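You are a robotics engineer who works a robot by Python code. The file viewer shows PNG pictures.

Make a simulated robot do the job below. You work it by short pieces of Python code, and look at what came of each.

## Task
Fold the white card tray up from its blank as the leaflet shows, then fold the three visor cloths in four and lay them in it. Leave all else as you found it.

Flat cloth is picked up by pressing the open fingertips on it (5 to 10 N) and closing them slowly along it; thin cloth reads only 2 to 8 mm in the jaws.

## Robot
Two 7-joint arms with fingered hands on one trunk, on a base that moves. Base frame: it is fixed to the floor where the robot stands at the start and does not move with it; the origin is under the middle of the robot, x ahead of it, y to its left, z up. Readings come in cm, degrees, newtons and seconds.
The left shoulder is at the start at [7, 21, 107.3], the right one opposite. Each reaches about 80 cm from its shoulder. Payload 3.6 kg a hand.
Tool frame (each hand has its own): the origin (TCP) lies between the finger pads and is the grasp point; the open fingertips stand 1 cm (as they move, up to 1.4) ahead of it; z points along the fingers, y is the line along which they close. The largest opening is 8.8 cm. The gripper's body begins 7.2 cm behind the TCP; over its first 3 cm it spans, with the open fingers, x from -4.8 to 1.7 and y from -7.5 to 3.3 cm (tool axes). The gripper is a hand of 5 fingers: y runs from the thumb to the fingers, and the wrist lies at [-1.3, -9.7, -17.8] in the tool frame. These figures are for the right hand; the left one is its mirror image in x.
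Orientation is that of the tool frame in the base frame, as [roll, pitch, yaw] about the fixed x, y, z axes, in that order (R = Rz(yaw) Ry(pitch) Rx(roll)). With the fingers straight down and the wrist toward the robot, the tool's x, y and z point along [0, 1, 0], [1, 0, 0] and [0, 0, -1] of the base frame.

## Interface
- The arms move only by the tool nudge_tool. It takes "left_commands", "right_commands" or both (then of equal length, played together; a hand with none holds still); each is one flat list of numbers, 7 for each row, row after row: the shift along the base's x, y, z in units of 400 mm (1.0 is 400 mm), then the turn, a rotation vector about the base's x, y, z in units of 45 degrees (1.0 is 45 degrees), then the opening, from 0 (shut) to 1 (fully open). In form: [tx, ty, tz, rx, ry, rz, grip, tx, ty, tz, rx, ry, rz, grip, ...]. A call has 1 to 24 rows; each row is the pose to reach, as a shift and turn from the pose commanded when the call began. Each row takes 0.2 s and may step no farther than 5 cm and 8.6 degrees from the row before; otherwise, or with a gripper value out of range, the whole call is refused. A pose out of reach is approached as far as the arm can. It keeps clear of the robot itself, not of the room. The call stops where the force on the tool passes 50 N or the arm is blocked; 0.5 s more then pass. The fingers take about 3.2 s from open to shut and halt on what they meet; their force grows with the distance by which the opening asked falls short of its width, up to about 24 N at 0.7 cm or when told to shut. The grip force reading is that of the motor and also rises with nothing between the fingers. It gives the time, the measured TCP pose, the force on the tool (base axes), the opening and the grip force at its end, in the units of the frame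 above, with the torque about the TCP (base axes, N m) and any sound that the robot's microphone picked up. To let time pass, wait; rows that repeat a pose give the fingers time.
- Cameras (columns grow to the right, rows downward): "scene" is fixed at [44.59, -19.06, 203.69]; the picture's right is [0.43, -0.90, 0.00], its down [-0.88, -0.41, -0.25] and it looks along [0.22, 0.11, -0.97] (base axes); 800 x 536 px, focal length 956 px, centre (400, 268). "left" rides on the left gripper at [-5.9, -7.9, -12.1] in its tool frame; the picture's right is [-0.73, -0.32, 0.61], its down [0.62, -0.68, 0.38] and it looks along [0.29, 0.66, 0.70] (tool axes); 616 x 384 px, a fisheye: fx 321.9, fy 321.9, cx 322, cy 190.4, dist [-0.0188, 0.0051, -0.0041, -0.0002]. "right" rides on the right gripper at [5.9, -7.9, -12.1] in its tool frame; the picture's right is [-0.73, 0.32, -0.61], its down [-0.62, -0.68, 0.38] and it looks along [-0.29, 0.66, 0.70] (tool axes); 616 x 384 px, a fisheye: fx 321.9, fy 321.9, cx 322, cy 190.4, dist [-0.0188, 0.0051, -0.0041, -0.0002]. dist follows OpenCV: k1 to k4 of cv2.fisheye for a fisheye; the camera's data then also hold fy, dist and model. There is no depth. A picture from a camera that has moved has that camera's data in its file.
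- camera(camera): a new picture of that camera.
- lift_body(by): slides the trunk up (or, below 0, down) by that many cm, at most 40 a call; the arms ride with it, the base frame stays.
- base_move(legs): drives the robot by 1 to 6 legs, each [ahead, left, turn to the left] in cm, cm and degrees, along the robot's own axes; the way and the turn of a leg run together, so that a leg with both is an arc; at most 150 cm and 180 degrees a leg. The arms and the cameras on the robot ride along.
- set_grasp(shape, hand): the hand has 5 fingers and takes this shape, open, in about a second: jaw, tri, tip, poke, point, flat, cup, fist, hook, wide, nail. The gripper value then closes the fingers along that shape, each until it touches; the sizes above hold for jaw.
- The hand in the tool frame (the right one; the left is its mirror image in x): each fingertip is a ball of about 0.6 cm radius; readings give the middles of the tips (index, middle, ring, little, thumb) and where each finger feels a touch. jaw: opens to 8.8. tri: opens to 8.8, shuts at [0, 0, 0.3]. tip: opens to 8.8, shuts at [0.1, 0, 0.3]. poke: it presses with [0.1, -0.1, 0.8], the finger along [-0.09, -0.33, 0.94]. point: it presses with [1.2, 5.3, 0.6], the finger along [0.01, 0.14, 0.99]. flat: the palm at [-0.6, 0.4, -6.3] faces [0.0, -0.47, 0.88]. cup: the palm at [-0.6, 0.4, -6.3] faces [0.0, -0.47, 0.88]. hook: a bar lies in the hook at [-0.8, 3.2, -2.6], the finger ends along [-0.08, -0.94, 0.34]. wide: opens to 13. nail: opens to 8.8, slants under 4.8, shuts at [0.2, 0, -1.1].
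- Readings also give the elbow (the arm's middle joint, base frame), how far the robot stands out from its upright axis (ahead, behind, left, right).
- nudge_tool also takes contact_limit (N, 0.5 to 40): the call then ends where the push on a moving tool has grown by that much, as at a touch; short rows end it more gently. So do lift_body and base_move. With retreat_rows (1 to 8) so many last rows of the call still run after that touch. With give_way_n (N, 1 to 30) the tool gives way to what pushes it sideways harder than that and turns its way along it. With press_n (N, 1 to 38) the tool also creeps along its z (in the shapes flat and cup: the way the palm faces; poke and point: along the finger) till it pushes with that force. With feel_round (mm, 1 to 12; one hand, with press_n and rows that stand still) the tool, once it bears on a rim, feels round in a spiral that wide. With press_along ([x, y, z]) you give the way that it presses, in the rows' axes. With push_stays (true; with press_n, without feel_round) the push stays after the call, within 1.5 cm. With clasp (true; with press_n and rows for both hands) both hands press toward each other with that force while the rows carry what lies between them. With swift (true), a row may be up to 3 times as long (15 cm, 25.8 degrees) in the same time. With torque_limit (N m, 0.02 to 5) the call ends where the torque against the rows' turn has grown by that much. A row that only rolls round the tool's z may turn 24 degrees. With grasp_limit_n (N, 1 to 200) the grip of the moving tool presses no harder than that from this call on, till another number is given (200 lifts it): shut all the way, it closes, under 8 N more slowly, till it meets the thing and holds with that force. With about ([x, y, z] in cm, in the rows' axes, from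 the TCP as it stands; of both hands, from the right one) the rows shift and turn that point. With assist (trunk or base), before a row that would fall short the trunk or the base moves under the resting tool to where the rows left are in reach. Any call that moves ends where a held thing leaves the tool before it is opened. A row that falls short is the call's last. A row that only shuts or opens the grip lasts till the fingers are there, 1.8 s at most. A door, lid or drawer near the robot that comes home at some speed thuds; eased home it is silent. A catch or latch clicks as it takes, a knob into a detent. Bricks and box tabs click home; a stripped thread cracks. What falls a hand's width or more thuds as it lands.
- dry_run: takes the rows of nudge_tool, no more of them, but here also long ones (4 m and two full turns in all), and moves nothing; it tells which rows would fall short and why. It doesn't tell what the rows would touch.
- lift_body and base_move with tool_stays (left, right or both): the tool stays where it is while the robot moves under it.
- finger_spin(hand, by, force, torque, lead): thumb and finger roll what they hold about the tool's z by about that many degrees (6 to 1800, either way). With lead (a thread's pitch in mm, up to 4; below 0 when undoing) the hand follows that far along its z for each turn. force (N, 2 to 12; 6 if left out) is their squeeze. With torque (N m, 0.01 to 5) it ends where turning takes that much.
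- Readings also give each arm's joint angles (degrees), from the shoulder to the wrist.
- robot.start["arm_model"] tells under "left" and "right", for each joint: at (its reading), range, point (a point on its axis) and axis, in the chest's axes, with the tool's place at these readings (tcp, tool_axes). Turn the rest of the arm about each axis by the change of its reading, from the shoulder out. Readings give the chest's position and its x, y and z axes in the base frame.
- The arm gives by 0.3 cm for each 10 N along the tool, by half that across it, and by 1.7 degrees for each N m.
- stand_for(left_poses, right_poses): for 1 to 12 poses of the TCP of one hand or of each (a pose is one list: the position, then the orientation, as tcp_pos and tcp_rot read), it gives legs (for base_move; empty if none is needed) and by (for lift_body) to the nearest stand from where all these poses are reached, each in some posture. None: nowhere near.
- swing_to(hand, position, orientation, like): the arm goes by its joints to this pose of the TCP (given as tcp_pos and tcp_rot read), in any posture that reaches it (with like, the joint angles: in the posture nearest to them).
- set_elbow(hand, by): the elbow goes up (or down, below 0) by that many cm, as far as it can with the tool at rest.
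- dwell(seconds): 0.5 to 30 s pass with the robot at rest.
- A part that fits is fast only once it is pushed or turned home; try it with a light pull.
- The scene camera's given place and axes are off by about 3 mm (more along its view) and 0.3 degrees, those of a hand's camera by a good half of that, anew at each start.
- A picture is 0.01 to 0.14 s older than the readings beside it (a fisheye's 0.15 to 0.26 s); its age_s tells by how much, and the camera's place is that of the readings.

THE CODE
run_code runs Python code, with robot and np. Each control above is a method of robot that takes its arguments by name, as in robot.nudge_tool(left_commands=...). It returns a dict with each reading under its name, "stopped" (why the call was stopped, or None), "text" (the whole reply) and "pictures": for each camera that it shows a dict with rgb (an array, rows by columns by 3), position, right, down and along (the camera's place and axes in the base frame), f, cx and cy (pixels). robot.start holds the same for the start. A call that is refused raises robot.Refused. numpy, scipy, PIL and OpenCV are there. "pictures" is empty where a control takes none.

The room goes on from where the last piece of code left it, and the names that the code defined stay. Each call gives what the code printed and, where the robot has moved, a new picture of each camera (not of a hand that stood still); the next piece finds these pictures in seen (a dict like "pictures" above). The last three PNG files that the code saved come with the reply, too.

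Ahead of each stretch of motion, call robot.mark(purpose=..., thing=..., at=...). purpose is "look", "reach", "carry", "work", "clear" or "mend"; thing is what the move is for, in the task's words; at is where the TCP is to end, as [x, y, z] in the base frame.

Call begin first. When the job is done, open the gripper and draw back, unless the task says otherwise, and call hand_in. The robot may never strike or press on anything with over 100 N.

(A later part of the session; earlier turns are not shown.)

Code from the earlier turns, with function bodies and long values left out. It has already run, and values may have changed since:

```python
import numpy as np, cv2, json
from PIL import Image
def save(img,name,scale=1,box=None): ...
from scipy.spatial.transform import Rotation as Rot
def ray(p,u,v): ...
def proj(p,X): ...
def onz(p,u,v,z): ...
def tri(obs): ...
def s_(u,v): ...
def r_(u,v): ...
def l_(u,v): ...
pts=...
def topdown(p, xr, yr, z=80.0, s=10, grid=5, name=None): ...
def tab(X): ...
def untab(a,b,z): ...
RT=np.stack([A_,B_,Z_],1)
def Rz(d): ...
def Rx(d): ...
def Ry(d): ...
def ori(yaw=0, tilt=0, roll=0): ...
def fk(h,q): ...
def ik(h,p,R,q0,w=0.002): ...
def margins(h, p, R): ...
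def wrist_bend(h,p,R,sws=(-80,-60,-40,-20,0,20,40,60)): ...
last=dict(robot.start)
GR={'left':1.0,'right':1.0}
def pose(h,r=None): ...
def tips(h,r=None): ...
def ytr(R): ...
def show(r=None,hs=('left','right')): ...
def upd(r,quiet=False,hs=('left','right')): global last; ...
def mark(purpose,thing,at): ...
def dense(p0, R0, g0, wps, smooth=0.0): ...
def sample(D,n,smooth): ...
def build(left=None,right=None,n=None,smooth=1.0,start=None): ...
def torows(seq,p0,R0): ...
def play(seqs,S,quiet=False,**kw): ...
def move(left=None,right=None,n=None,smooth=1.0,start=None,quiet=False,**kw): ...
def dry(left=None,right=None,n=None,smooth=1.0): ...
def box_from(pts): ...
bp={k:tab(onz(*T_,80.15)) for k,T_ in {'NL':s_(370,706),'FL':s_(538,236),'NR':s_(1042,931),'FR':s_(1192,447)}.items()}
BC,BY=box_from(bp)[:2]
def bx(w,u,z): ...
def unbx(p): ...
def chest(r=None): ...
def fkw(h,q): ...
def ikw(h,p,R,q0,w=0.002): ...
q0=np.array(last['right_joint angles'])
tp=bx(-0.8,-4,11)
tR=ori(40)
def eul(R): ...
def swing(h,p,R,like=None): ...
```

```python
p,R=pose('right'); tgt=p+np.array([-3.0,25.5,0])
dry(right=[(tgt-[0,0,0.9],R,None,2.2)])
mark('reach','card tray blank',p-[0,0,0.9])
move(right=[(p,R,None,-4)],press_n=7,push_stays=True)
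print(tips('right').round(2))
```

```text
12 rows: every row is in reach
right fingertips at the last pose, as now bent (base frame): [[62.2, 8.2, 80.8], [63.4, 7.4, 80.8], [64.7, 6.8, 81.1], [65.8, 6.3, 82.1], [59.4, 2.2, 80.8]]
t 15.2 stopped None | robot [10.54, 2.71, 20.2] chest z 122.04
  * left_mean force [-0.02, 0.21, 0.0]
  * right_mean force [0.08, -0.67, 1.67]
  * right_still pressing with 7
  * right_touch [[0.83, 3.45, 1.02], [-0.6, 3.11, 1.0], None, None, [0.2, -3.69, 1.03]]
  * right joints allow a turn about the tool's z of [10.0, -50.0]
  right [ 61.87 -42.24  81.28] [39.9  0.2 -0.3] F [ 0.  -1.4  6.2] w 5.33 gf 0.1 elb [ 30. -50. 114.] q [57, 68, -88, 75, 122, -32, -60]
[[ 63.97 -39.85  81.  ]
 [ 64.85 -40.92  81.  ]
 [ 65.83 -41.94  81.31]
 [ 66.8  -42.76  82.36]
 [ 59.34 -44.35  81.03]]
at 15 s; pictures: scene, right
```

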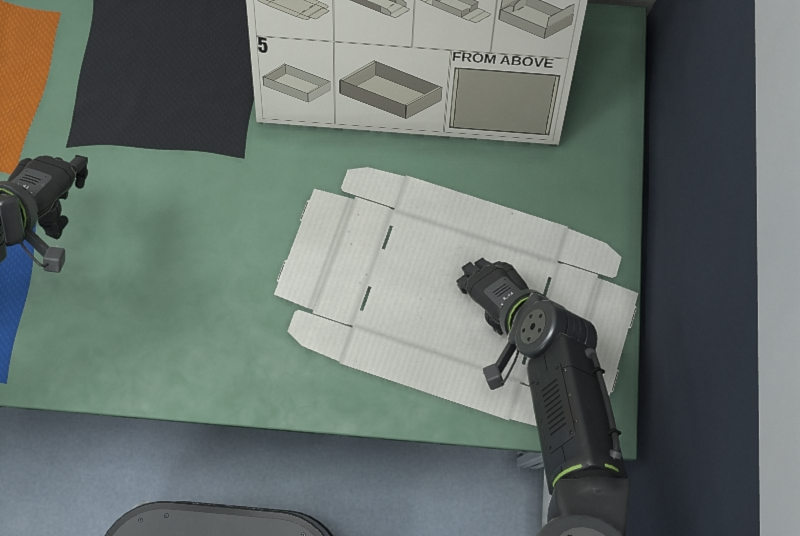

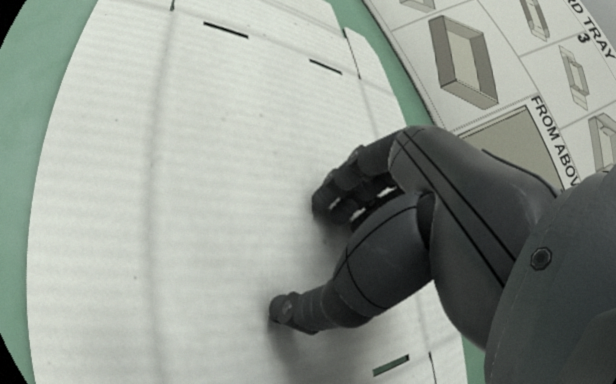

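```python
p,R=pose('right'); tgt=p+np.array([-3.0,25.5,0]); d=tgt-p
mark('carry','card tray blank',tgt)
move(right=[(p+d*0.06,R,None,-2),(p+d*0.94,R,None,2.2),(tgt,R,None,-2)],press_n=8,push_stays=True)
def tdt(p,ar,br,z=80.2,s=20,grid=5,name=None,lab=True):
    xs=np.arange(ar[1],ar[0],-1/s); ys=np.arange(br[1],br[0],-1/s)
    Y,X=np.meshgrid(ys,xs); Pw=np.stack([X,Y,np.full_like(X,z)],-1)@RT.T
    uv=proj(p,Pw).astype(np.float32)
    im=cv2.remap(p['rgb'],uv[...,0],uv[...,1],cv2.INTER_CUBIC).copy()
    if grid:
        ov=im.copy()
        for x in np.arange(np.ceil(ar[0]/grid)*grid,ar[1],grid):
            r=int(round((ar[1]-x)*s)); cv2.line(ov,(0,r),(im.shape[1],r),(255,255,0),1)
            for q in(im,ov): cv2.putText(q,'%d'%x,(2,r-2),0,0.45,(255,60,60),1)
        for y in np.arange(np.ceil(br[0]/grid)*grid,br[1],grid):
            c=int(round((br[1]-y)*s)); cv2.line(ov,(c,0),(c,im.shape[0]),(255,255,0),1)
            for q in(im,ov): cv2.putText(q,'%d'%y,(c+2,12),0,0.45,(255,60,60),1)
        im=cv2.addWeighted(im,0.75,ov,0.25,0)
    if name: Image.fromarray(im).save(name)
    return im
```

```text
t 18.9 stopped None | robot [10.54, 2.71, 20.2] chest z 122.03
  * right_still pressing with 8
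  * right_touch [[0.88, 3.28, 1.0], [-0.69, 3.2, 0.94], None, None, [-0.05, -3.79, 0.89]]
  * right joints allow a turn about the tool's z of [60.0, -10.0]
  right [ 59.01 -16.76  81.27] [40.   0.4 -0.4] F [ 1.5 -2.4  9. ] w 5.33 gf 6.9 elb [ 35. -45. 110.] q [56, 52, -91, 105, 43, -35, 30]
at 19 s; pictures: scene, right
```

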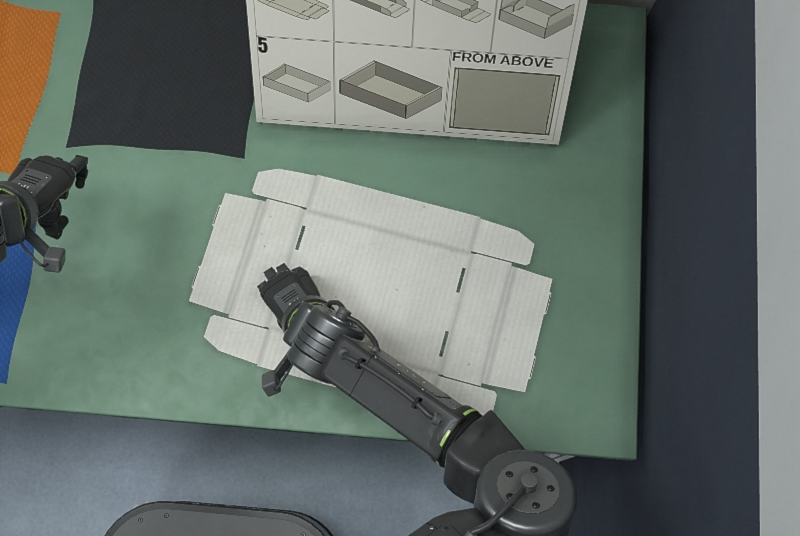

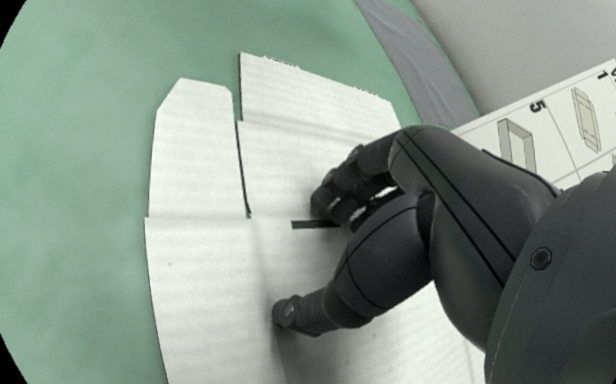

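```python
def crop(p,box,s,name,gamma=1.0):
    im=p['rgb'].astype(float); im=np.clip((im/255)**gamma*255,0,255).astype(np.uint8); save(im,name,s,box)
# outline model of the flat blank in (w,u)
def blank_edges():
    E=[]
    for sw in(1,-1):
        E.append(((13.65*sw,-11.3),(13.65*sw,11.3)))
        for su in(1,-1):
            E+= [((13.5*sw,11.7*su),(13.06*sw,17.0*su)),((13.06*sw,17.0*su),(11.85*sw,19.46*su)),((11.85*sw,19.46*su),(9.2*sw,19.46*su)),((8.15*sw,17.3*su),(7.8*sw,22.85*su))]
    for su in(1,-1): E.append(((-2.5,22.85*su),(2.5,22.85*su)))
    return E
def locate(obs,z=80.2,p=None):
    # obs: list of ((w,u),(px,py)) in the scene picture
    global BC,BY
    p=p or seen['scene']; X=np.array([tab(onz(p,*o[1],z))[:2] for o in obs]); M=np.array([o[0] for o in obs],float)
    Xc=X-X.mean(0); Mc=M-M.mean(0); a=np.arctan2((Mc[:,0]*Xc[:,1]-Mc[:,1]*Xc[:,0]).sum(),(Mc*Xc).sum())
    R=Rz(np.degrees(a))[:2,:2]; c=X.mean(0)-R@M.mean(0); BC=np.array([c[0],c[1],80.0]); BY=np.degrees(a)
    print('box',BC.round(2),round(BY,2),'res',np.linalg.norm(M@R.T+c-X,axis=1).round(2))
def slots(p=None,z=80.2,tol=2.5):
    # finds the slots as dark blobs near where they are expected
    p=p or seen['scene']; g=p['rgb'].astype(float); out=[]
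    for w,u in[(4.44,11.14),(-4.44,11.14),(4.44,-11.14),(-4.44,-11.14)]:
        c=proj(p,untab(*bx(w,u,z-80))); x0,y0=int(c[0])-30,int(c[1])-30; sub=g[y0:y0+61,x0:x0+61]
        m=(sub[...,0]<np.percentile(sub[...,0],80)*0.68).astype(np.uint8); n,lab,st,cen=cv2.connectedComponentsWithStats(m)
        best=None
        for i in range(1,n):
            if 55<st[i,4]<135 and 20<max(st[i,2],st[i,3])<32:
                ys,xs=np.nonzero(lab==i); ev=np.linalg.eigvalsh(np.cov(xs,ys))
                if ev[0]>2.2: continue
                q=cen[i]+[x0,y0]; dd=np.linalg.norm(q-c)
                if dd<tol*7.5 and(best is None or dd<best[0]): best=(dd,q)
        if best: out.append(((w,u),tuple(best[1])))
    return out
locate([((4.44,11.14),(300.5,237.5)),((4.44,-11.14),(460.5,279.5)),((-4.44,-11.14),(444,343.5))])
o=slots(); print(o); locate(o)
print(unbx(tips('right')).round(2))
p,R=pose('right'); q=bx(-1.5,-5,1.7)
dry(right=[(p+[0,0,1.5],None,None),(q+[0,0,1],ori(58),1.0),(q,None,None),(q+[-2.2,14.5,0],None,None)])
```

```text
box [ 63.24 -27.35  80.  ] -10.47 res [0.04 0.05 0.02]
[((4.44, 11.14), (np.float64(299.8875), np.float64(237.3375))), ((4.44, -11.14), (np.float64(460.37931034482756), np.float64(279.85057471264366))), ((-4.44, -11.14), (np.float64(443.48936170212767), np.float64(343.3936170212766)))]
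box [ 63.24 -27.3   80.  ] -10.56 res [0.   0.01 0.01]
[[-4.49 12.31  0.96]
 [-3.41 11.43  1.  ]
 [-2.26 10.61  1.32]
 [-1.16  9.98  2.37]
 [-8.11  6.83  1.03]]
10 rows: every row is in reach
right fingertips at the last pose, as now bent (base frame): [[61.0, 7.4, 81.0], [62.4, 7.2, 81.0], [63.8, 7.0, 81.3], [65.1, 6.9, 82.3], [60.5, 0.9, 81.1]]
at 19 s; pictures: scene
```

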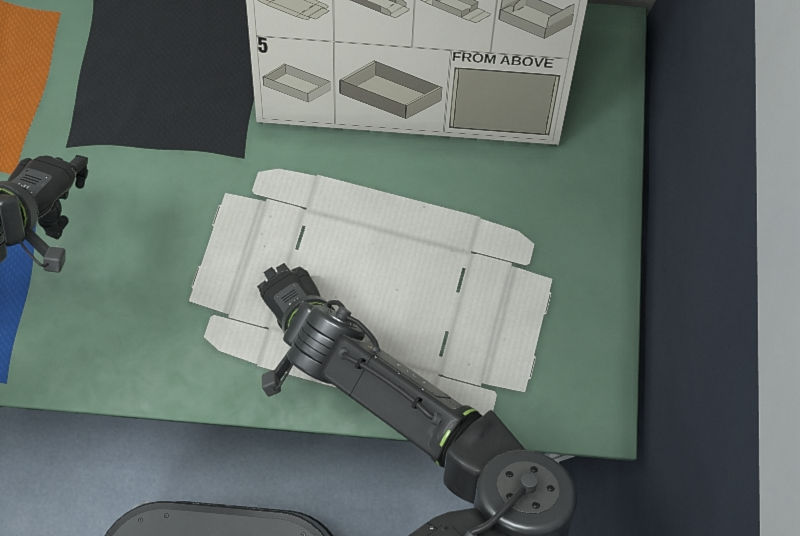

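```python
p,R=pose('right'); q=bx(-1.3,-5,1.6)
mark('mend','card tray blank',q)
move(right=[(p+[0,-0.5,1.6],None,0.7,1.5),(q+[0,1,1.3],ori(58),1.0,2.8),(q,None,None,-2)],quiet=True)
p,R=pose('right'); move(right=[(p,R,None,-4)],press_n=7,push_stays=True)
print(last['right_fingertips'])
for t,c in zip(last['right_touch'],last['right_fingertips']):
    if t: print(np.round(np.array(t)-c,2),np.linalg.norm(np.array(t)-c).round(2))
```

```text
t 22.4 stopped None | robot [10.53, 2.71, 20.2] chest z 122.03
  * left_mean force [-0.31, 0.21, -0.05]
  * right_mean force [-1.25, -1.32, 4.28]
  * right_still pressing with 7
  * right_touch [None, [-0.83, 5.18, 0.9], None, None, None]
  * right joints allow a turn about the tool's z of [10.0, -70.0]
  right [ 60.94 -31.91  81.24] [58.   0.2 -0.1] F [-2.7 -0.8  6.5] w 8.28 gf 0.0 elb [ 32. -48. 113.] q [58, 63, -89, 84, 113, -35, -59]
[[0.55, 4.88, 0.24], [-0.86, 4.98, 0.36], [-2.33, 4.99, 0.0], [-3.64, 4.67, -1.57], [0.0, -4.96, 0.15]]
[0.03 0.2  0.54] 0.58
at 22 s; pictures: scene, right
```

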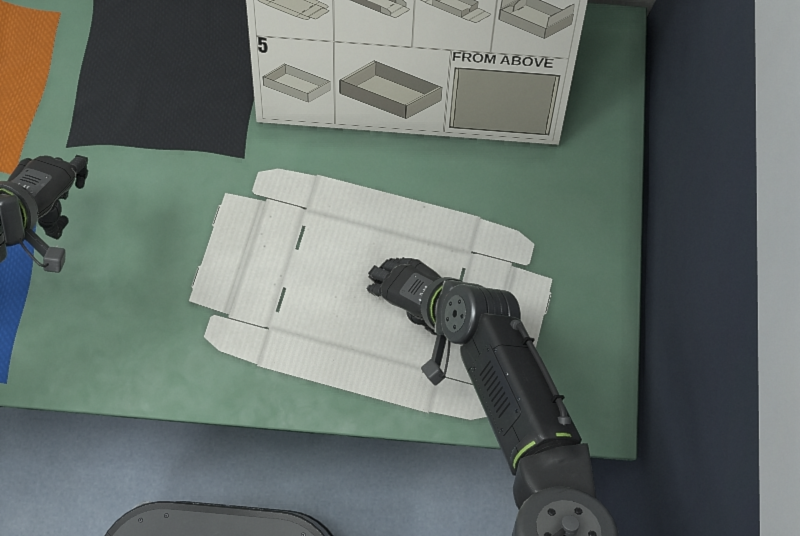

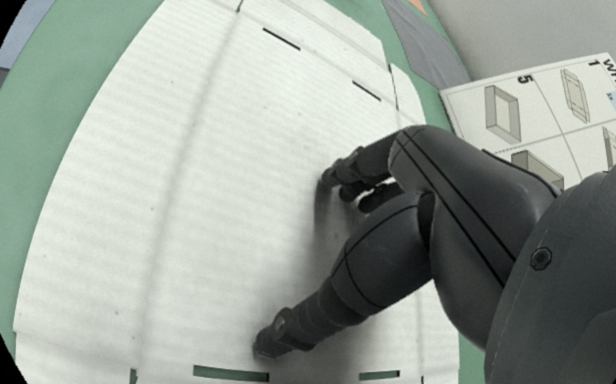

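```python
p,R=pose('right'); R=ori(58,1.4,0); d=np.array([-1.0,6,0])
mark('carry','card tray blank',p+d*2.4)
move(right=[(p,R,None,-2),(p+d*0.15,R,None,-1),(p+d,R,None,1.7)],press_n=10,push_stays=True)
def cam(c='scene'):
    r=robot.camera(camera=c); return r['pictures'][c]
S=cam(); o=slots(S,tol=7); 
b0=BC.copy(); BC=BC+d*0.7; o=slots(S,tol=3.3); print(o); locate(o,p=S); print(BC-b0)
```

```text
t 24.5 stopped None | robot [10.54, 2.71, 20.2] chest z 122.03
  * right_still pressing with 10
  * right_touch [None, [-0.88, 5.51, 0.9], None, None, [0.03, -5.1, 0.69]]
  * right joints allow a turn about the tool's z of [0.0, -110.0]
  right [ 60.06 -26.01  81.13] [57.7  1.5  0.1] F [ 1.1 -3.4  9. ] w 8.8 gf 0.0 elb [ 33. -48. 113.] q [60, 60, -92, 92, 102, -29, -43]
[]
code14:17: RuntimeWarning: Mean of empty slice.
  Xc=X-X.mean(0); Mc=M-M.mean(0); a=np.arctan2((Mc[:,0]*Xc[:,1]-Mc[:,1]*Xc[:,0]).sum(),(Mc*Xc).sum())
numpy/_core/_methods.py:144: RuntimeWarning: invalid value encountered in scalar divide
  ret = ret.dtype.type(ret / rcount)
Traceback (most recent call last):
  File "code16", line 8, in <module>
    b0=BC.copy(); BC=BC+d*0.7; o=slots(S,tol=3.3); print(o); locate(o,p=S); print(BC-b0)
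                                                             ~~~~~~^^^^^^^
  File "code14", line 17, in locate
    Xc=X-X.mean(0); Mc=M-M.mean(0); a=np.arctan2((Mc[:,0]*Xc[:,1]-Mc[:,1]*Xc[:,0]).sum(),(Mc*Xc).sum())
                                                  ~~^^^^^
IndexError: too many indices for array: array is 1-dimensional, but 2 were indexed
at 24 s; pictures: scene, right
```

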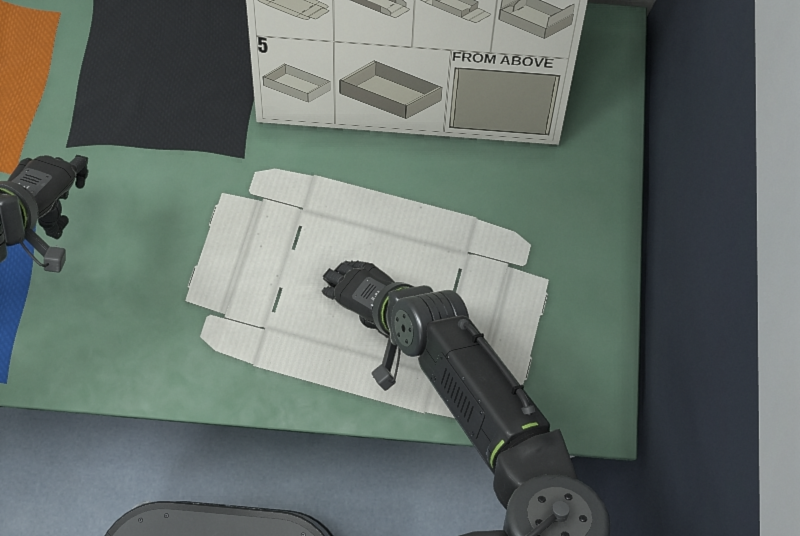

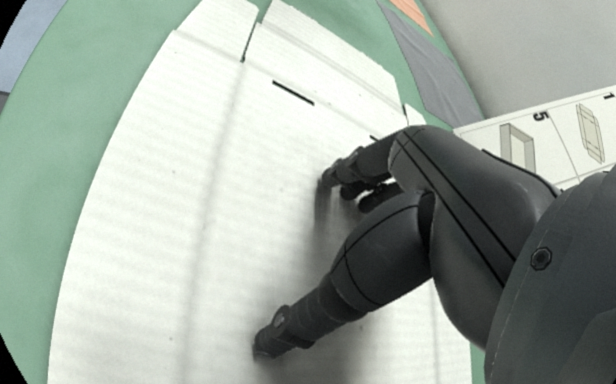

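```python
BC=b0+[0,0.5,0]; o=slots(); locate(o); b0=BC.copy()
p,R=pose('right'); th_=tips('right')[4]; R2=ori(58,5.0,0); p2=th_-R2@np.array(last['right_fingertips'][4]); d=np.array([-1.0,6,0])
mark('mend','card tray blank',p2+d)
move(right=[(p2,R2,None,-2),(p2+d*0.15,R2,None,-1),(p2+d,R2,None,1.7)],press_n=6,push_stays=True)
S=cam()
def findbox(S,dirs):
    global BC
    b=BC.copy(); best=[]
    for dd in dirs:
        BC=b+np.array(dd); o=slots(S,tol=1.5)
        if len(o)>len(best): best=o
    BC=b
    if len(best)>=2: locate(best,p=S)
    else: print('slots not found',best)
findbox(S,[d*k for k in np.linspace(0,1,7)]); print(BC-b0)
```

```text
box [ 63.15 -26.81  80.  ] -10.78 res [0.03 0.03]
t 26.5 stopped None | robot [10.54, 2.71, 20.2] chest z 122.02
  * right_still pressing with 6
  * right_touch [None, None, None, None, [-0.04, -5.31, 0.59]]
  * right joints allow a turn about the tool's z of [0.0, -150.0]
  right [ 58.97 -20.06  81.31] [58.5  3.7  0.2] F [ 0.7 -3.2  5.7] w 8.0 gf 0.1 elb [ 35. -47. 112.] q [61, 57, -95, 98, 88, -25, -26]
box [ 62.37 -21.02  80.  ] -12.33 res [0.03 0.03 0.01]
[-0.77957029  5.79698713  0.        ]
at 28 s; pictures: scene, right
```

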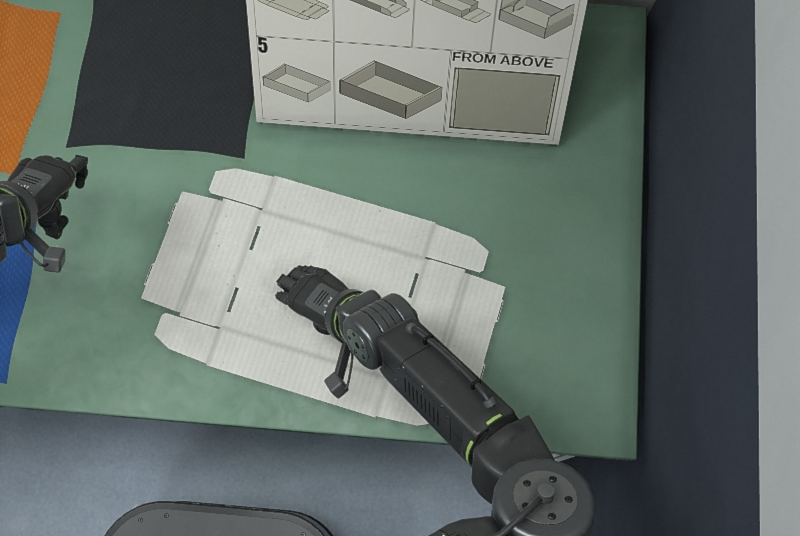

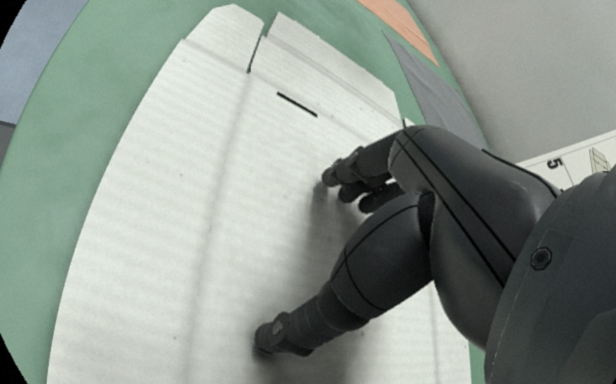

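```python
p,R=pose('right'); R2=ori(58,5.0,0); d=np.array([-1.8,8.5,0]); b0=BC.copy()
mark('carry','card tray blank',p+d)
move(right=[(p+d*0.1,R,None,-1),(p+d,R,None,1.7)],press_n=6,push_stays=True)
S=cam(); findbox(S,[d*k for k in np.linspace(0.6,1.1,7)]); print(BC-b0)
IDX=np.array([-0.15,2.39,-1.03]); THB=np.array([-0.01,-2.45,-1.18])
def at(pt,R,off): return np.asarray(pt)-R@np.asarray(off)
RF=ori(BY,-7); pF=at(bx(15.3,7.5,1.6),RF,IDX)
p,R=pose('right'); q=bx(-0.8,-5.5,1.6); Rh=ori(55,0.3)
WL=[(pF+[-1.5,2,4.5],RF,None),(pF,None,None,1.6)]; WR=[(p+[0,0,1.3],None,None,1.0),(q+[0,0,1],Rh,0.62,1.5),(q,None,None,-2)]
dry(left=WL,right=WR)
```

```text
t 30.3 stopped None | robot [10.53, 2.71, 20.2] chest z 122.02
  * right_still pressing with 6
  * right_touch [None, None, None, None, [0.34, -5.36, 0.58]]
  * right joints allow a turn about the tool's z of [70.0, -10.0]
  right [ 57.09 -11.47  81.33] [58.5  4.   0.3] F [-0.3 -1.8  2.2] w 8.0 gf 0.0 elb [ 37. -44. 110.] q [57, 48, -92, 104, 59, -29, 4]
slots not found []
[0. 0. 0.]
14 rows: left hand would fall short: row 10, 11, 12, 13, 14 (row 10: joint 2 at its end (1 is at the shoulder); short by 1.6 cm and 0.0 degrees; no clear posture reaches the last pose from here; it does with the base 7.1 cm ahead and -7.1 to the left; with assist the robot looks for a place from which the rows are in reach)
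left fingertips at the last pose, as now bent (base frame): [[79.9, 11.8, 81.7], [77.5, 12.3, 84.9], [77.0, 13.7, 85.5], [76.9, 14.7, 86.1], [75.1, 11.2, 82.4]]
right fingertips at the last pose, as now bent (base frame): [[66.5, 1.6, 81.2], [67.9, 1.3, 81.0], [69.2, 1.0, 81.4], [70.4, 0.4, 83.0], [64.5, -7.9, 81.2]]
at 32 s; pictures: scene, right
```

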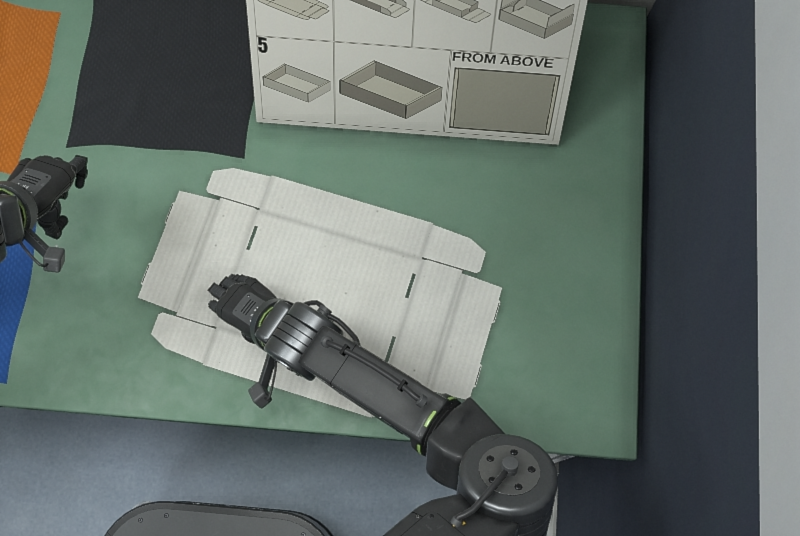

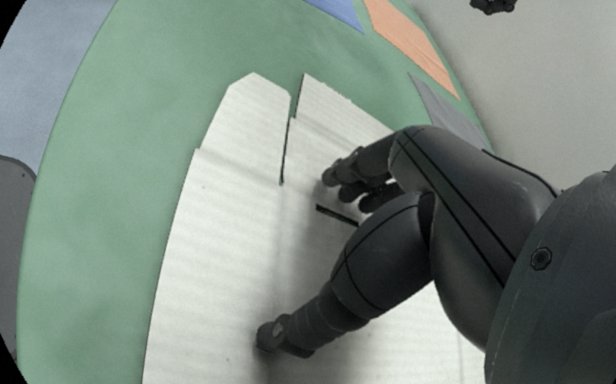

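```python
findbox(seen['scene'],[np.array([0,k,0]) for k in (0,0.5,1)])
ql=last['left_joint angles']
for u,yaw in[(7.5,BY),(10,BY),(10,-25),(8.5,-30)]:
    RF=ori(yaw,-7); pF=at(bx(15.3,u,0.7),RF,IDX); q,e=ikw('left',pF,RF,ql); print('far',u,yaw,pF.round(1),q.round(0),round(e,2))
    dry(left=[(pF+[-1.5,2,4.5],RF,None),(pF,None,None,1.6)])
print(robot.stand_for(left_poses=[list(map(float,untab(*at(bx(15.3,8,0.7),ori(BY,-7),IDX))))+eul(ori(BY,-7)),list(map(float,untab(*at(bx(-15.3,8,0.7),ori(BY,7),THB))))+eul(ori(BY,7))]))
```

```text
box [ 62.36 -20.6   80.  ] -12.6 res [0.01 0.01]
far 7.5 -12.604320956323493 [ 76.5 -15.9  80. ] [ 65. -21. -90.  17.  53. -42.  41.] 4.62
11 rows: left hand would fall short: row 8, 9, 10, 11 (row 8: the arm is stretched; short by 1.9 cm and 0.0 degrees; no clear posture reaches the last pose from here; it does with the base 10.0 cm ahead and 0.0 to the left and the trunk moved by -15.0; with assist the robot looks for a place from which the rows are in reach)
left fingertips at the last pose, as now bent (base frame): [[79.8, 12.2, 80.8], [77.3, 12.7, 84.0], [76.9, 14.0, 84.6], [76.8, 15.0, 85.2], [75.0, 11.5, 81.5]]
far 10 -12.604320956323493 [ 77.1 -13.5  80. ] [ 65. -21. -90.  13.  57. -40.  36.] 3.88
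10 rows: left hand would fall short: row 7, 8, 9, 10 (row 7: joint 2 at its end (1 is at the shoulder); short by 0.7 cm and 0.0 degrees; the last pose is in reach with the trunk moved by -20.0 cm; with assist the robot looks for a place from which the rows are in reach)
left fingertips at the last pose, as now bent (base frame): [[79.4, 14.6, 80.8], [77.0, 15.1, 84.0], [76.6, 16.5, 84.6], [76.4, 17.5, 85.2], [74.6, 14.0, 81.5]]
far 10 -25 [ 77.3 -13.   80. ] [ 66. -20. -92.  11.  71. -37.  15.] 3.79
10 rows: left hand would fall short: row 7, 8, 9, 10 (row 7: joint 2 at its end (1 is at the shoulder); short by 0.7 cm and 0.0 degrees; the last pose is in reach with the trunk moved by -20.0 cm; with assist the robot looks for a place from which the rows are in reach)
left fingertips at the last pose, as now bent (base frame): [[79.4, 14.6, 80.8], [77.2, 15.6, 84.0], [77.1, 17.1, 84.6], [77.1, 18.1, 85.2], [74.6, 15.0, 81.5]]
far 8.5 -30 [ 77.1 -14.3  80. ] [ 66. -21. -91.  11.  72. -36.   8.] 4.23
10 rows: left hand would fall short: row 7, 8, 9, 10 (row 7: the arm is stretched; short by 1.1 cm and 1.0 degrees; no clear posture reaches the last pose from here; it does with the base 10.0 cm ahead and 0.0 to the left and the trunk moved by -15.0; with assist the robot looks for a place from which the rows are in reach)
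left fingertips at the last pose, as now bent (base frame): [[79.6, 13.2, 80.8], [77.5, 14.3, 84.0], [77.5, 15.8, 84.6], [77.6, 16.8, 85.2], [74.9, 14.0, 81.5]]
{'stopped': None, 'text': 'legs: [[15.0, -15.0, 0.0]]\nby: 0.0', 'legs': [[15.0, -15.0, 0.0]], 'by': 0.0, 'pictures': {}}
at 36 s; pictures: scene
```

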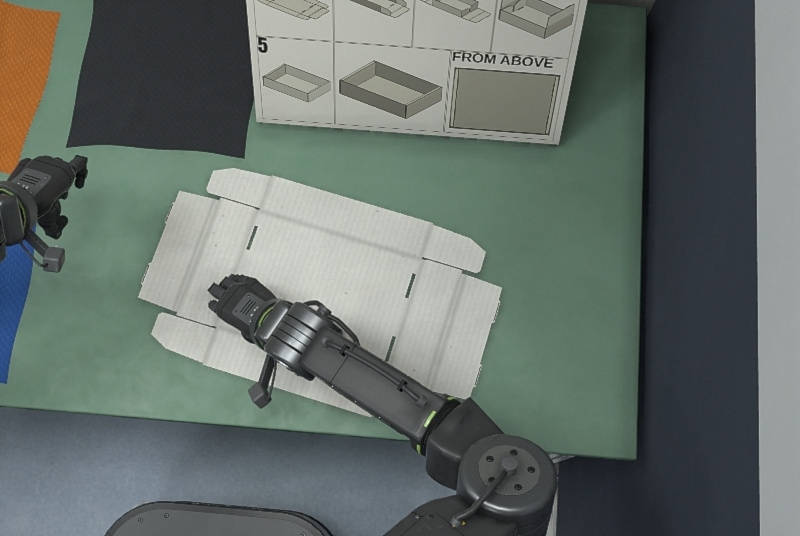

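```python
IDXR=IDX*[-1,1,1]; THBR=THB*[-1,1,1]
p,R=pose('right')
RF=ori(BY+5,-7); pF=at(bx(15.3,-7.5,1.7),RF,IDXR); q=bx(-0.5,5.5,1.7); Rh=ori(-68,-0.5)
dry(right=[(p+[0,-2,3],None,None),(pF+[-1,0,2],RF,None),(pF-[0,0,1],None,None,1.6)],left=[(q+[0,5,6],Rh,0.7),(q,None,None,2)])
mark('reach','far long wall of the tray blank',pF)
move(right=[(p+[1,-4,4],ori(45,2),None,2)],quiet=True)
upd(robot.set_grasp(shape='nail',hand='right'),True); GR['right']=1.0
move(right=[(pF+[-1,0,2],RF,0.42),(pF,None,None,1.2)],left=[(q+[1,7,7],Rh,0.7),(q,None,None,2)])
print(last['left_fingertips'],last['right_fingertips']); print(unbx(tips('left')).round(2)); print(unbx(tips('right')).round(2))
```

```text
13 rows: every row is in reach
left fingertips at the last pose, as now bent (base frame): [[65.9, 6.1, 82.8], [64.7, 8.6, 85.7], [65.6, 9.8, 86.3], [66.2, 10.5, 86.9], [62.6, 9.7, 82.9]]
right fingertips at the last pose, as now bent (base frame): [[84.0, -1.8, 78.9], [84.4, -3.1, 78.7], [84.7, -4.5, 79.1], [84.9, -5.8, 80.8], [74.7, -4.4, 80.3]]
t 43.7 stopped None | robot [10.54, 2.71, 20.2] chest z 122.1
  * left joints allow a turn about the tool's z of [0.0, 0.0]
  * right joints allow a turn about the tool's z of [70.0, -60.0]
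  left [ 63.12 -15.23  81.72] [-68.1  -0.4  -0.3] F [-0.1  0.5 -0.1] w 6.11 gf 0.1 elb [ 48.  16. 114.] q [78, -1, -118, 63, 94, -23, -4]
  right [ 73.15 -31.16  80.96] [-7.6 -7.1 -0.3] F [ 0.  -0.8  0. ] w 3.75 gf 0.2 elb [ 39. -41. 110.] q [58, 42, -77, 68, 49, -50, 45]
[[-0.02, 3.61, -0.35], [0.78, -0.32, -3.99], [2.08, -0.61, -4.63], [3.11, -0.74, -5.22], [0.03, -3.72, -0.49]] [[0.08, 2.39, -1.13], [-0.76, -0.28, -4.0], [-2.12, -0.63, -4.57], [-3.17, -0.65, -5.18], [-0.04, -2.47, -1.24]]
[[ 1.6   2.42  2.04]
 [ 0.06  6.1   5.71]
 [ 0.98  7.07  6.34]
 [ 1.76  7.76  6.93]
 [-2.51  8.48  2.24]]
[[ 15.34  -7.65   1.79]
 [ 13.12  -8.67   4.97]
 [ 12.96 -10.05   5.58]
 [ 13.11 -11.08   6.2 ]
 [ 10.56  -8.19   2.5 ]]
at 44 s; pictures: scene, right, left
```

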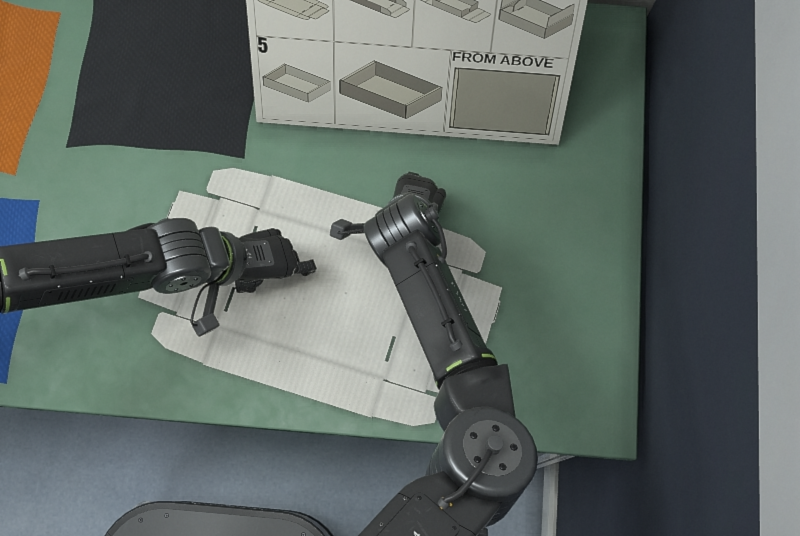

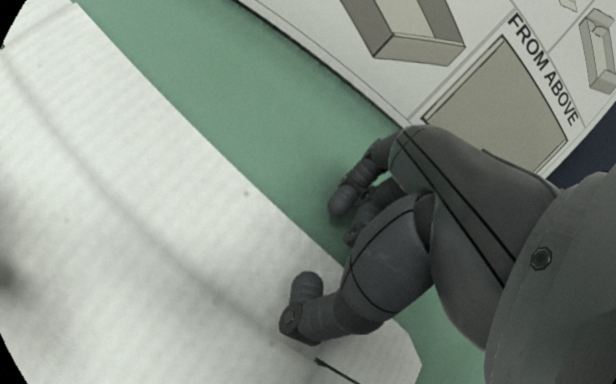

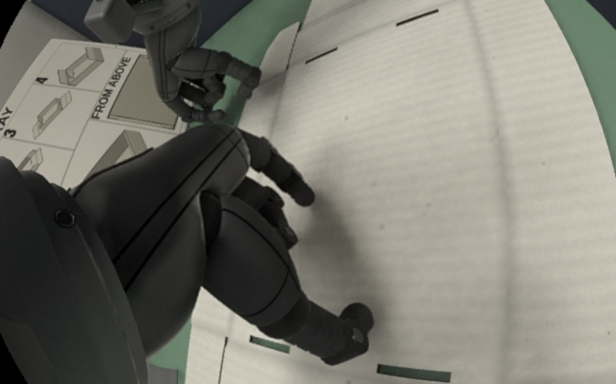

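```python
crop(seen['left'],(140,10,290,140),8,'l0.png',0.6)
def touch(h):
    t=last.get(h+'_touch')
    if not t: print('  no touch'); return
    p,R=pose(h)
    for nm,a,c in zip(('idx','mid','ring','lit','thb'),t,last[h+'_fingertips']):
        if a: print('  touch',nm,'off',np.round(np.array(a)-c,2),'box',unbx(p+R@np.array(a)).round(2),'centre',unbx(p+R@np.array(c)).round(2))
p,R=pose('left'); mark('work','tray blank, held down',p-[0,0,1.2])
move(left=[(p,ori(-68,0.5),None,-6)],press_n=12,push_stays=True); touch('left')
p,R=pose('right'); mark('reach','far long wall of the tray blank',p-[0,0,1.0])
move(right=[(p,R,None,-5)],press_n=2.5); touch('right')
```

```text
t 45.5 stopped None | robot [10.53, 2.71, 20.2] chest z 122.11
  * left_still pressing with 12
  * left_touch [[-0.23, 3.78, 0.4], None, None, None, [0.28, -3.68, 0.42]]
  * left joints allow a turn about the tool's z of [0.0, 0.0]
  left [ 63.12 -15.23  80.76] [-68.   -0.    0.1] F [-1.   0.7 13.4] w 6.14 gf 0.0 elb [ 47.  16. 113.] q [76, -2, -118, 60, 94, -22, -5]
  touch idx off [-0.21  0.17  0.75] box [1.53 2.16 0.36] centre [1.6  2.42 1.11]
  touch thb off [0.25 0.04 0.91] box [-2.29  8.59  0.34] centre [-2.52  8.48  1.25]
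t 47.1 stopped None | robot [10.54, 2.71, 20.2] chest z 122.1
  * left_mean force [-0.57, 0.0, 12.05]
  * left_still pressing with 12
  * left_touch [[-0.3, 3.95, 0.4], None, None, None, [0.43, -3.82, 0.4]]
  * right_mean force [0.05, -0.44, -0.13]
  * right joints allow a turn about the tool's z of [70.0, -60.0]
  right [ 73.02 -31.09  80.45] [-7.7 -7.  -0.3] F [-0.6 -0.6  0.1] w 3.75 gf 0.1 elb [ 39. -41. 109.] q [57, 41, -77, 67, 49, -49, 45]
  no touch
at 47 s; pictures: scene, right, left, l0.png
```

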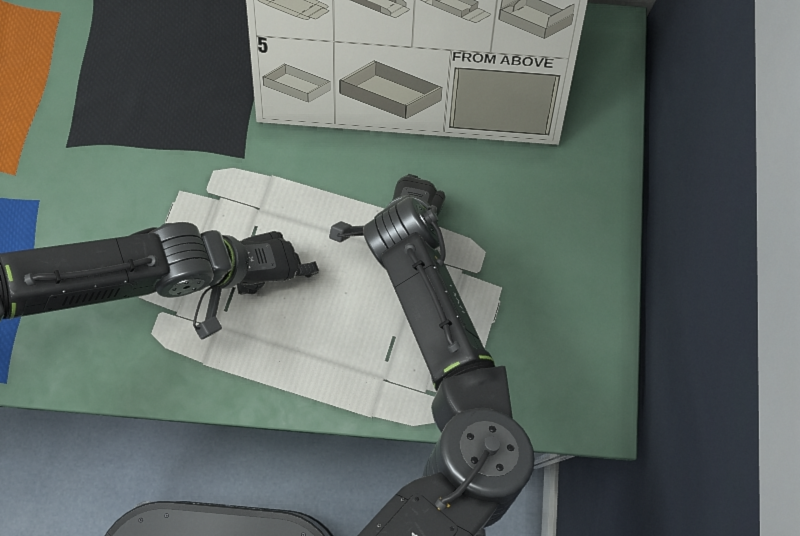

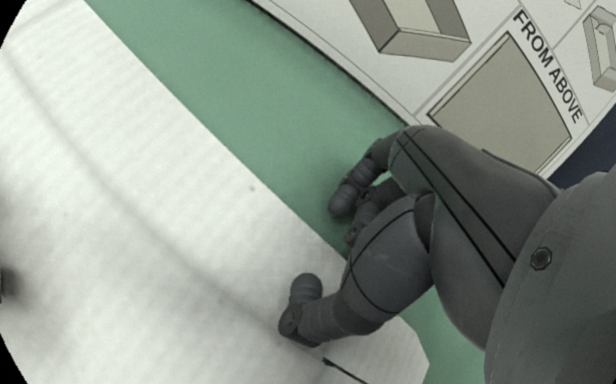

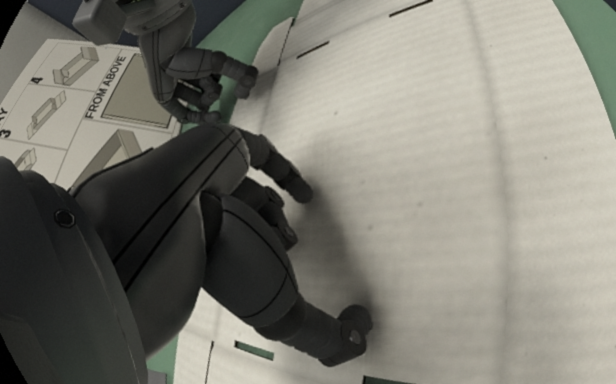

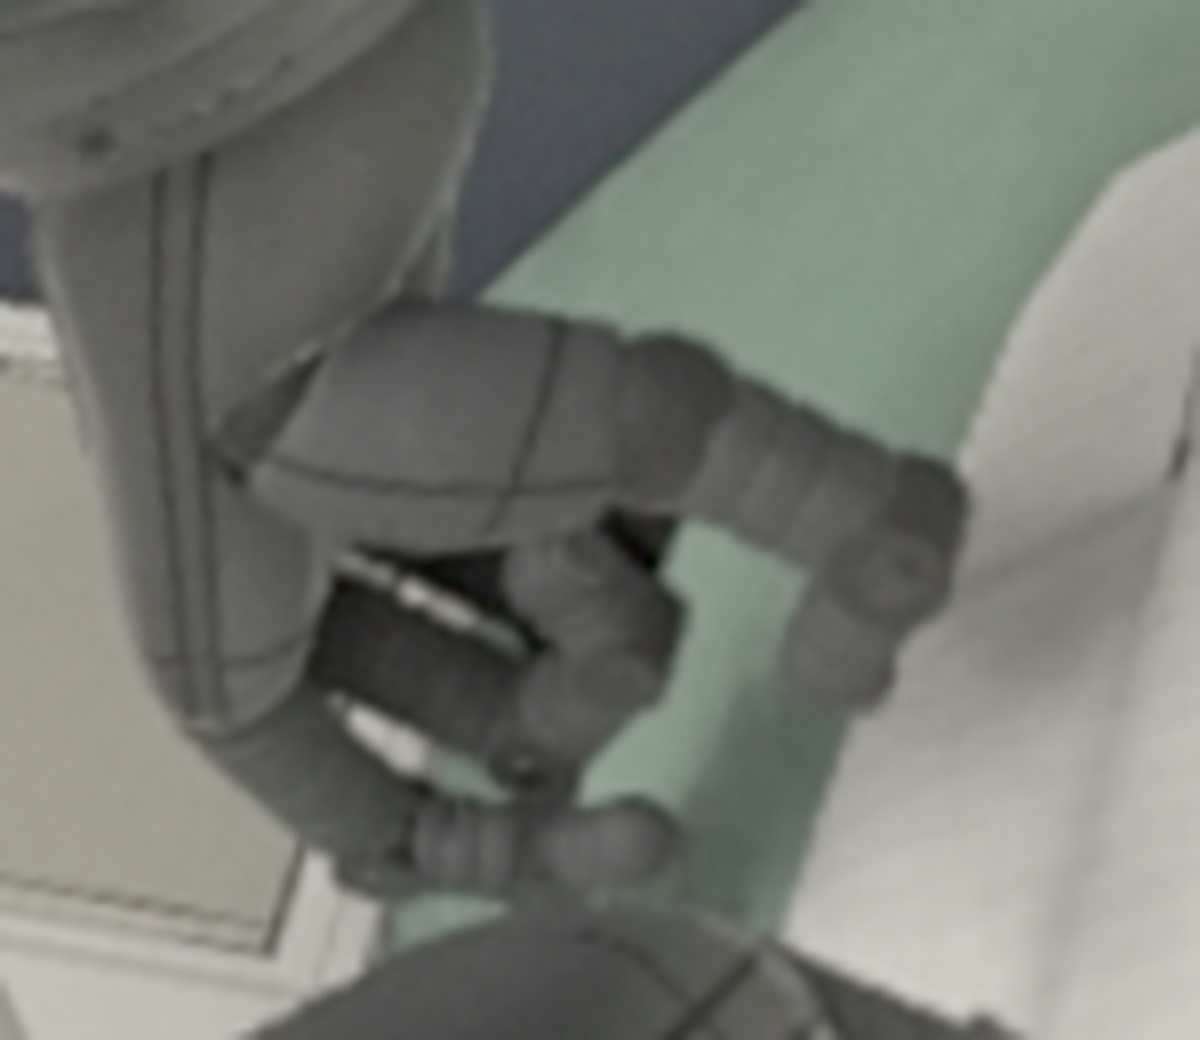

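```python
p,R=pose('right')
move(right=[(p+Rz(BY)@np.array([-0.2,0,-0.3]),R,None,-1),(None,None,None,-5)],press_n=3,press_along=[0,0,-1]); touch('right'); print(unbx(tips('right')).round(2))
findbox(cam(),[np.zeros(3)])
```

```text
t 49.0 stopped None | robot [10.54, 2.71, 20.2] chest z 122.11
  * left_mean force [0.11, -0.98, 12.25]
  * left_still pressing with 12
  * left_touch [[-0.27, 3.81, 0.52], None, None, None, [0.43, -3.83, 0.39]]
  * right_mean force [0.52, -0.69, 2.45]
  * right_touch [[0.43, 2.1, -0.54], None, None, None, None]
  * right joints allow a turn about the tool's z of [70.0, -60.0]
  right [ 72.89 -31.03  79.8 ] [-7.7 -6.8 -0.2] F [-0.6 -1.1  4. ] w 3.69 gf 0.0 elb [ 39. -40. 109.] q [57, 41, -77, 66, 48, -48, 45]
  touch idx off [ 0.33 -0.14  0.51] box [14.66 -7.27  0.09] centre [14.89 -7.58  0.58]
[[ 14.89  -7.58   0.58]
 [ 12.82  -8.61   3.81]
 [ 12.65  -9.99   4.42]
 [ 12.8  -11.03   5.03]
 [ 10.24  -7.99   1.31]]
slots not found [((-4.44, -11.14), (np.float64(389.9130434782609), np.float64(348.52173913043475)))]
at 49 s; pictures: scene, right
```

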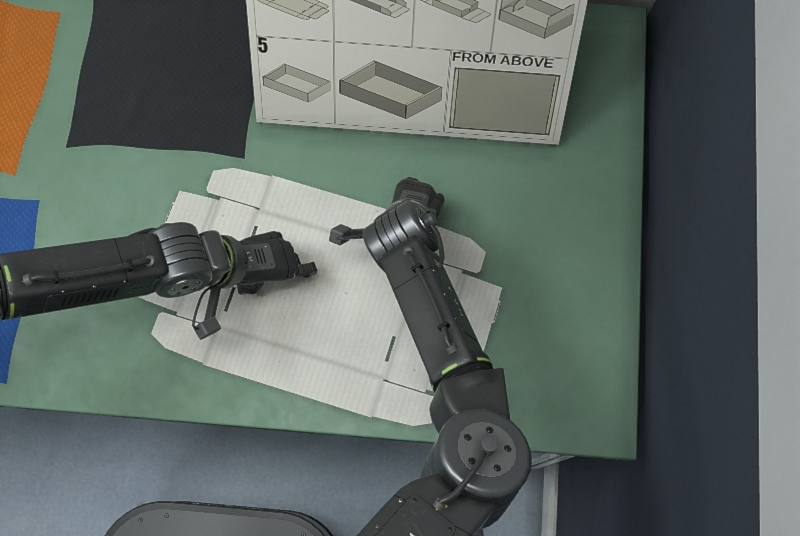

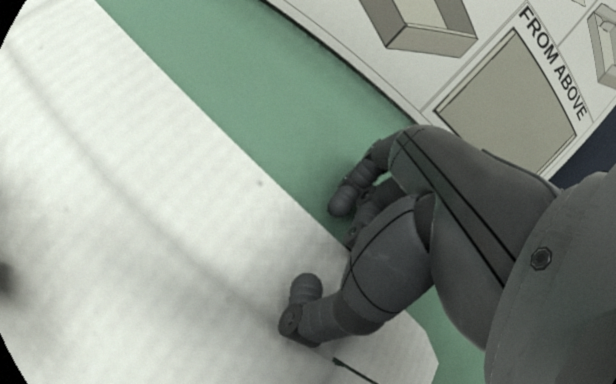

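```python
p,R=pose('right'); Wv=Rz(BY)@np.array([1.,0,0]); Uv=Rz(BY)@np.array([0,1.,0])
mark('work','far long wall of the tray blank',p-Wv*2.0)
move(right=[(p-Wv*2.0,R,None,0.25)],contact_limit=5); touch('right'); print(unbx(tips('right')).round(2))
```

```text
t 51.1 stopped stopped in row 8 (right hand): the force on the tool changed by as much as was asked; the commanded pose now lies on the row's line, as far along as the tool got | robot [10.54, 2.71, 20.2] chest z 122.11
  * left_still pressing with 12
  * left_touch [[-0.34, 3.9, 0.41], None, None, None, [0.34, -3.79, 0.44]]
  * right_touch [[0.17, 2.16, -0.65], None, None, None, None]
  * right joints allow a turn about the tool's z of [80.0, -60.0]
  * stopped in row 8 (right hand) the force on the tool changed by as much as was asked; the commanded pose now lies on the row's line, as far along as the tool got
  right [ 71.66 -30.84  79.93] [-7.7 -6.5 -0.2] F [ 2.8 -1.1  2.6] w 3.75 gf 0.1 elb [ 38. -41. 109.] q [56, 43, -77, 71, 46, -49, 48]
  touch idx off [ 0.03 -0.27  0.39] box [13.51 -7.6   0.33] centre [13.83 -7.6   0.69]
[[ 13.83  -7.6    0.69]
 [ 11.55  -8.69   3.94]
 [ 11.39 -10.07   4.55]
 [ 11.53 -11.11   5.16]
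 [  8.94  -8.17   1.38]]
at 51 s; pictures: scene, right
```

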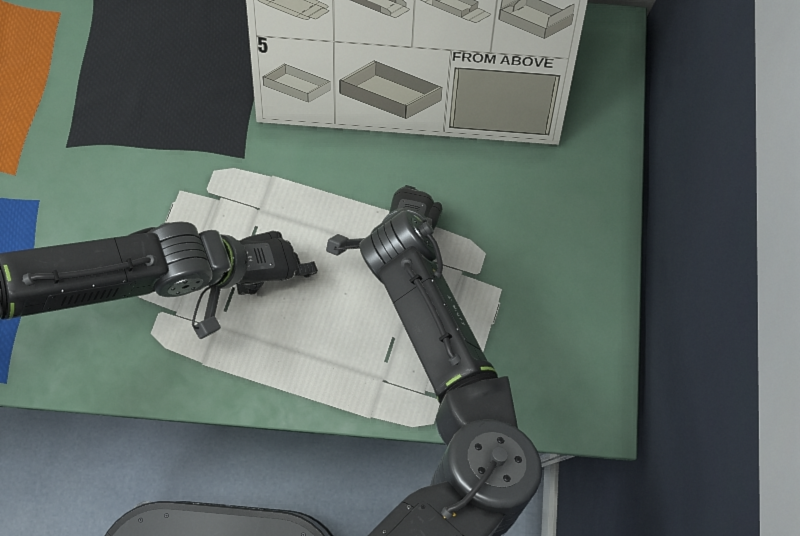

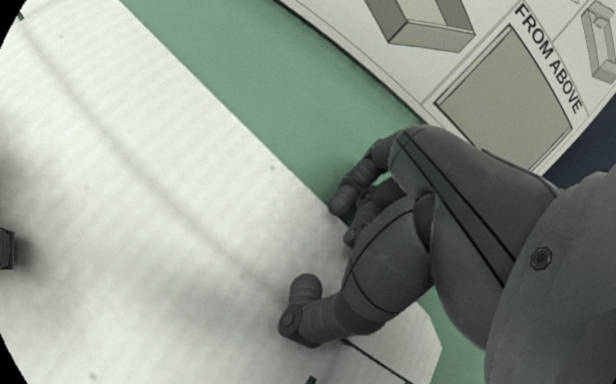

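```python
Lc=cam('left'); Rc=cam('right')
def toolplane(pic,h,x0=0,yr=(-7,7),zr=(-10,2),s=70,name='a.png',gamma=0.6,r=None):
    p,R=pose(h,r); ys=np.arange(yr[0],yr[1],1/s); zs=np.arange(zr[0],zr[1],1/s); Y,Zz=np.meshgrid(ys,zs)
    Pw=(np.stack([np.full_like(Y,x0),Y,Zz],-1)@R.T+p)@RT.T
    uv=proj(pic,Pw).astype(np.float32); im=cv2.remap(pic['rgb'],uv[...,0],uv[...,1],cv2.INTER_CUBIC)
    im=np.clip((im/255.)**gamma*255,0,255).astype(np.uint8).copy()
    for t in (r or last)[h+'_fingertips']:
        cv2.circle(im,(int((t[1]-yr[0])*s),int((t[2]-zr[0])*s)),int(0.55*s),(255,0,0),1)
    Image.fromarray(im).save(name)
toolplane(Lc,'right',name='a.png'); toolplane(Rc,'right',x0=0.1,name='b.png')
crop(Rc,(250,140,400,370),5,'c.png',0.6)
```

```text
at 51 s; pictures: a.png, b.png, c.png
```

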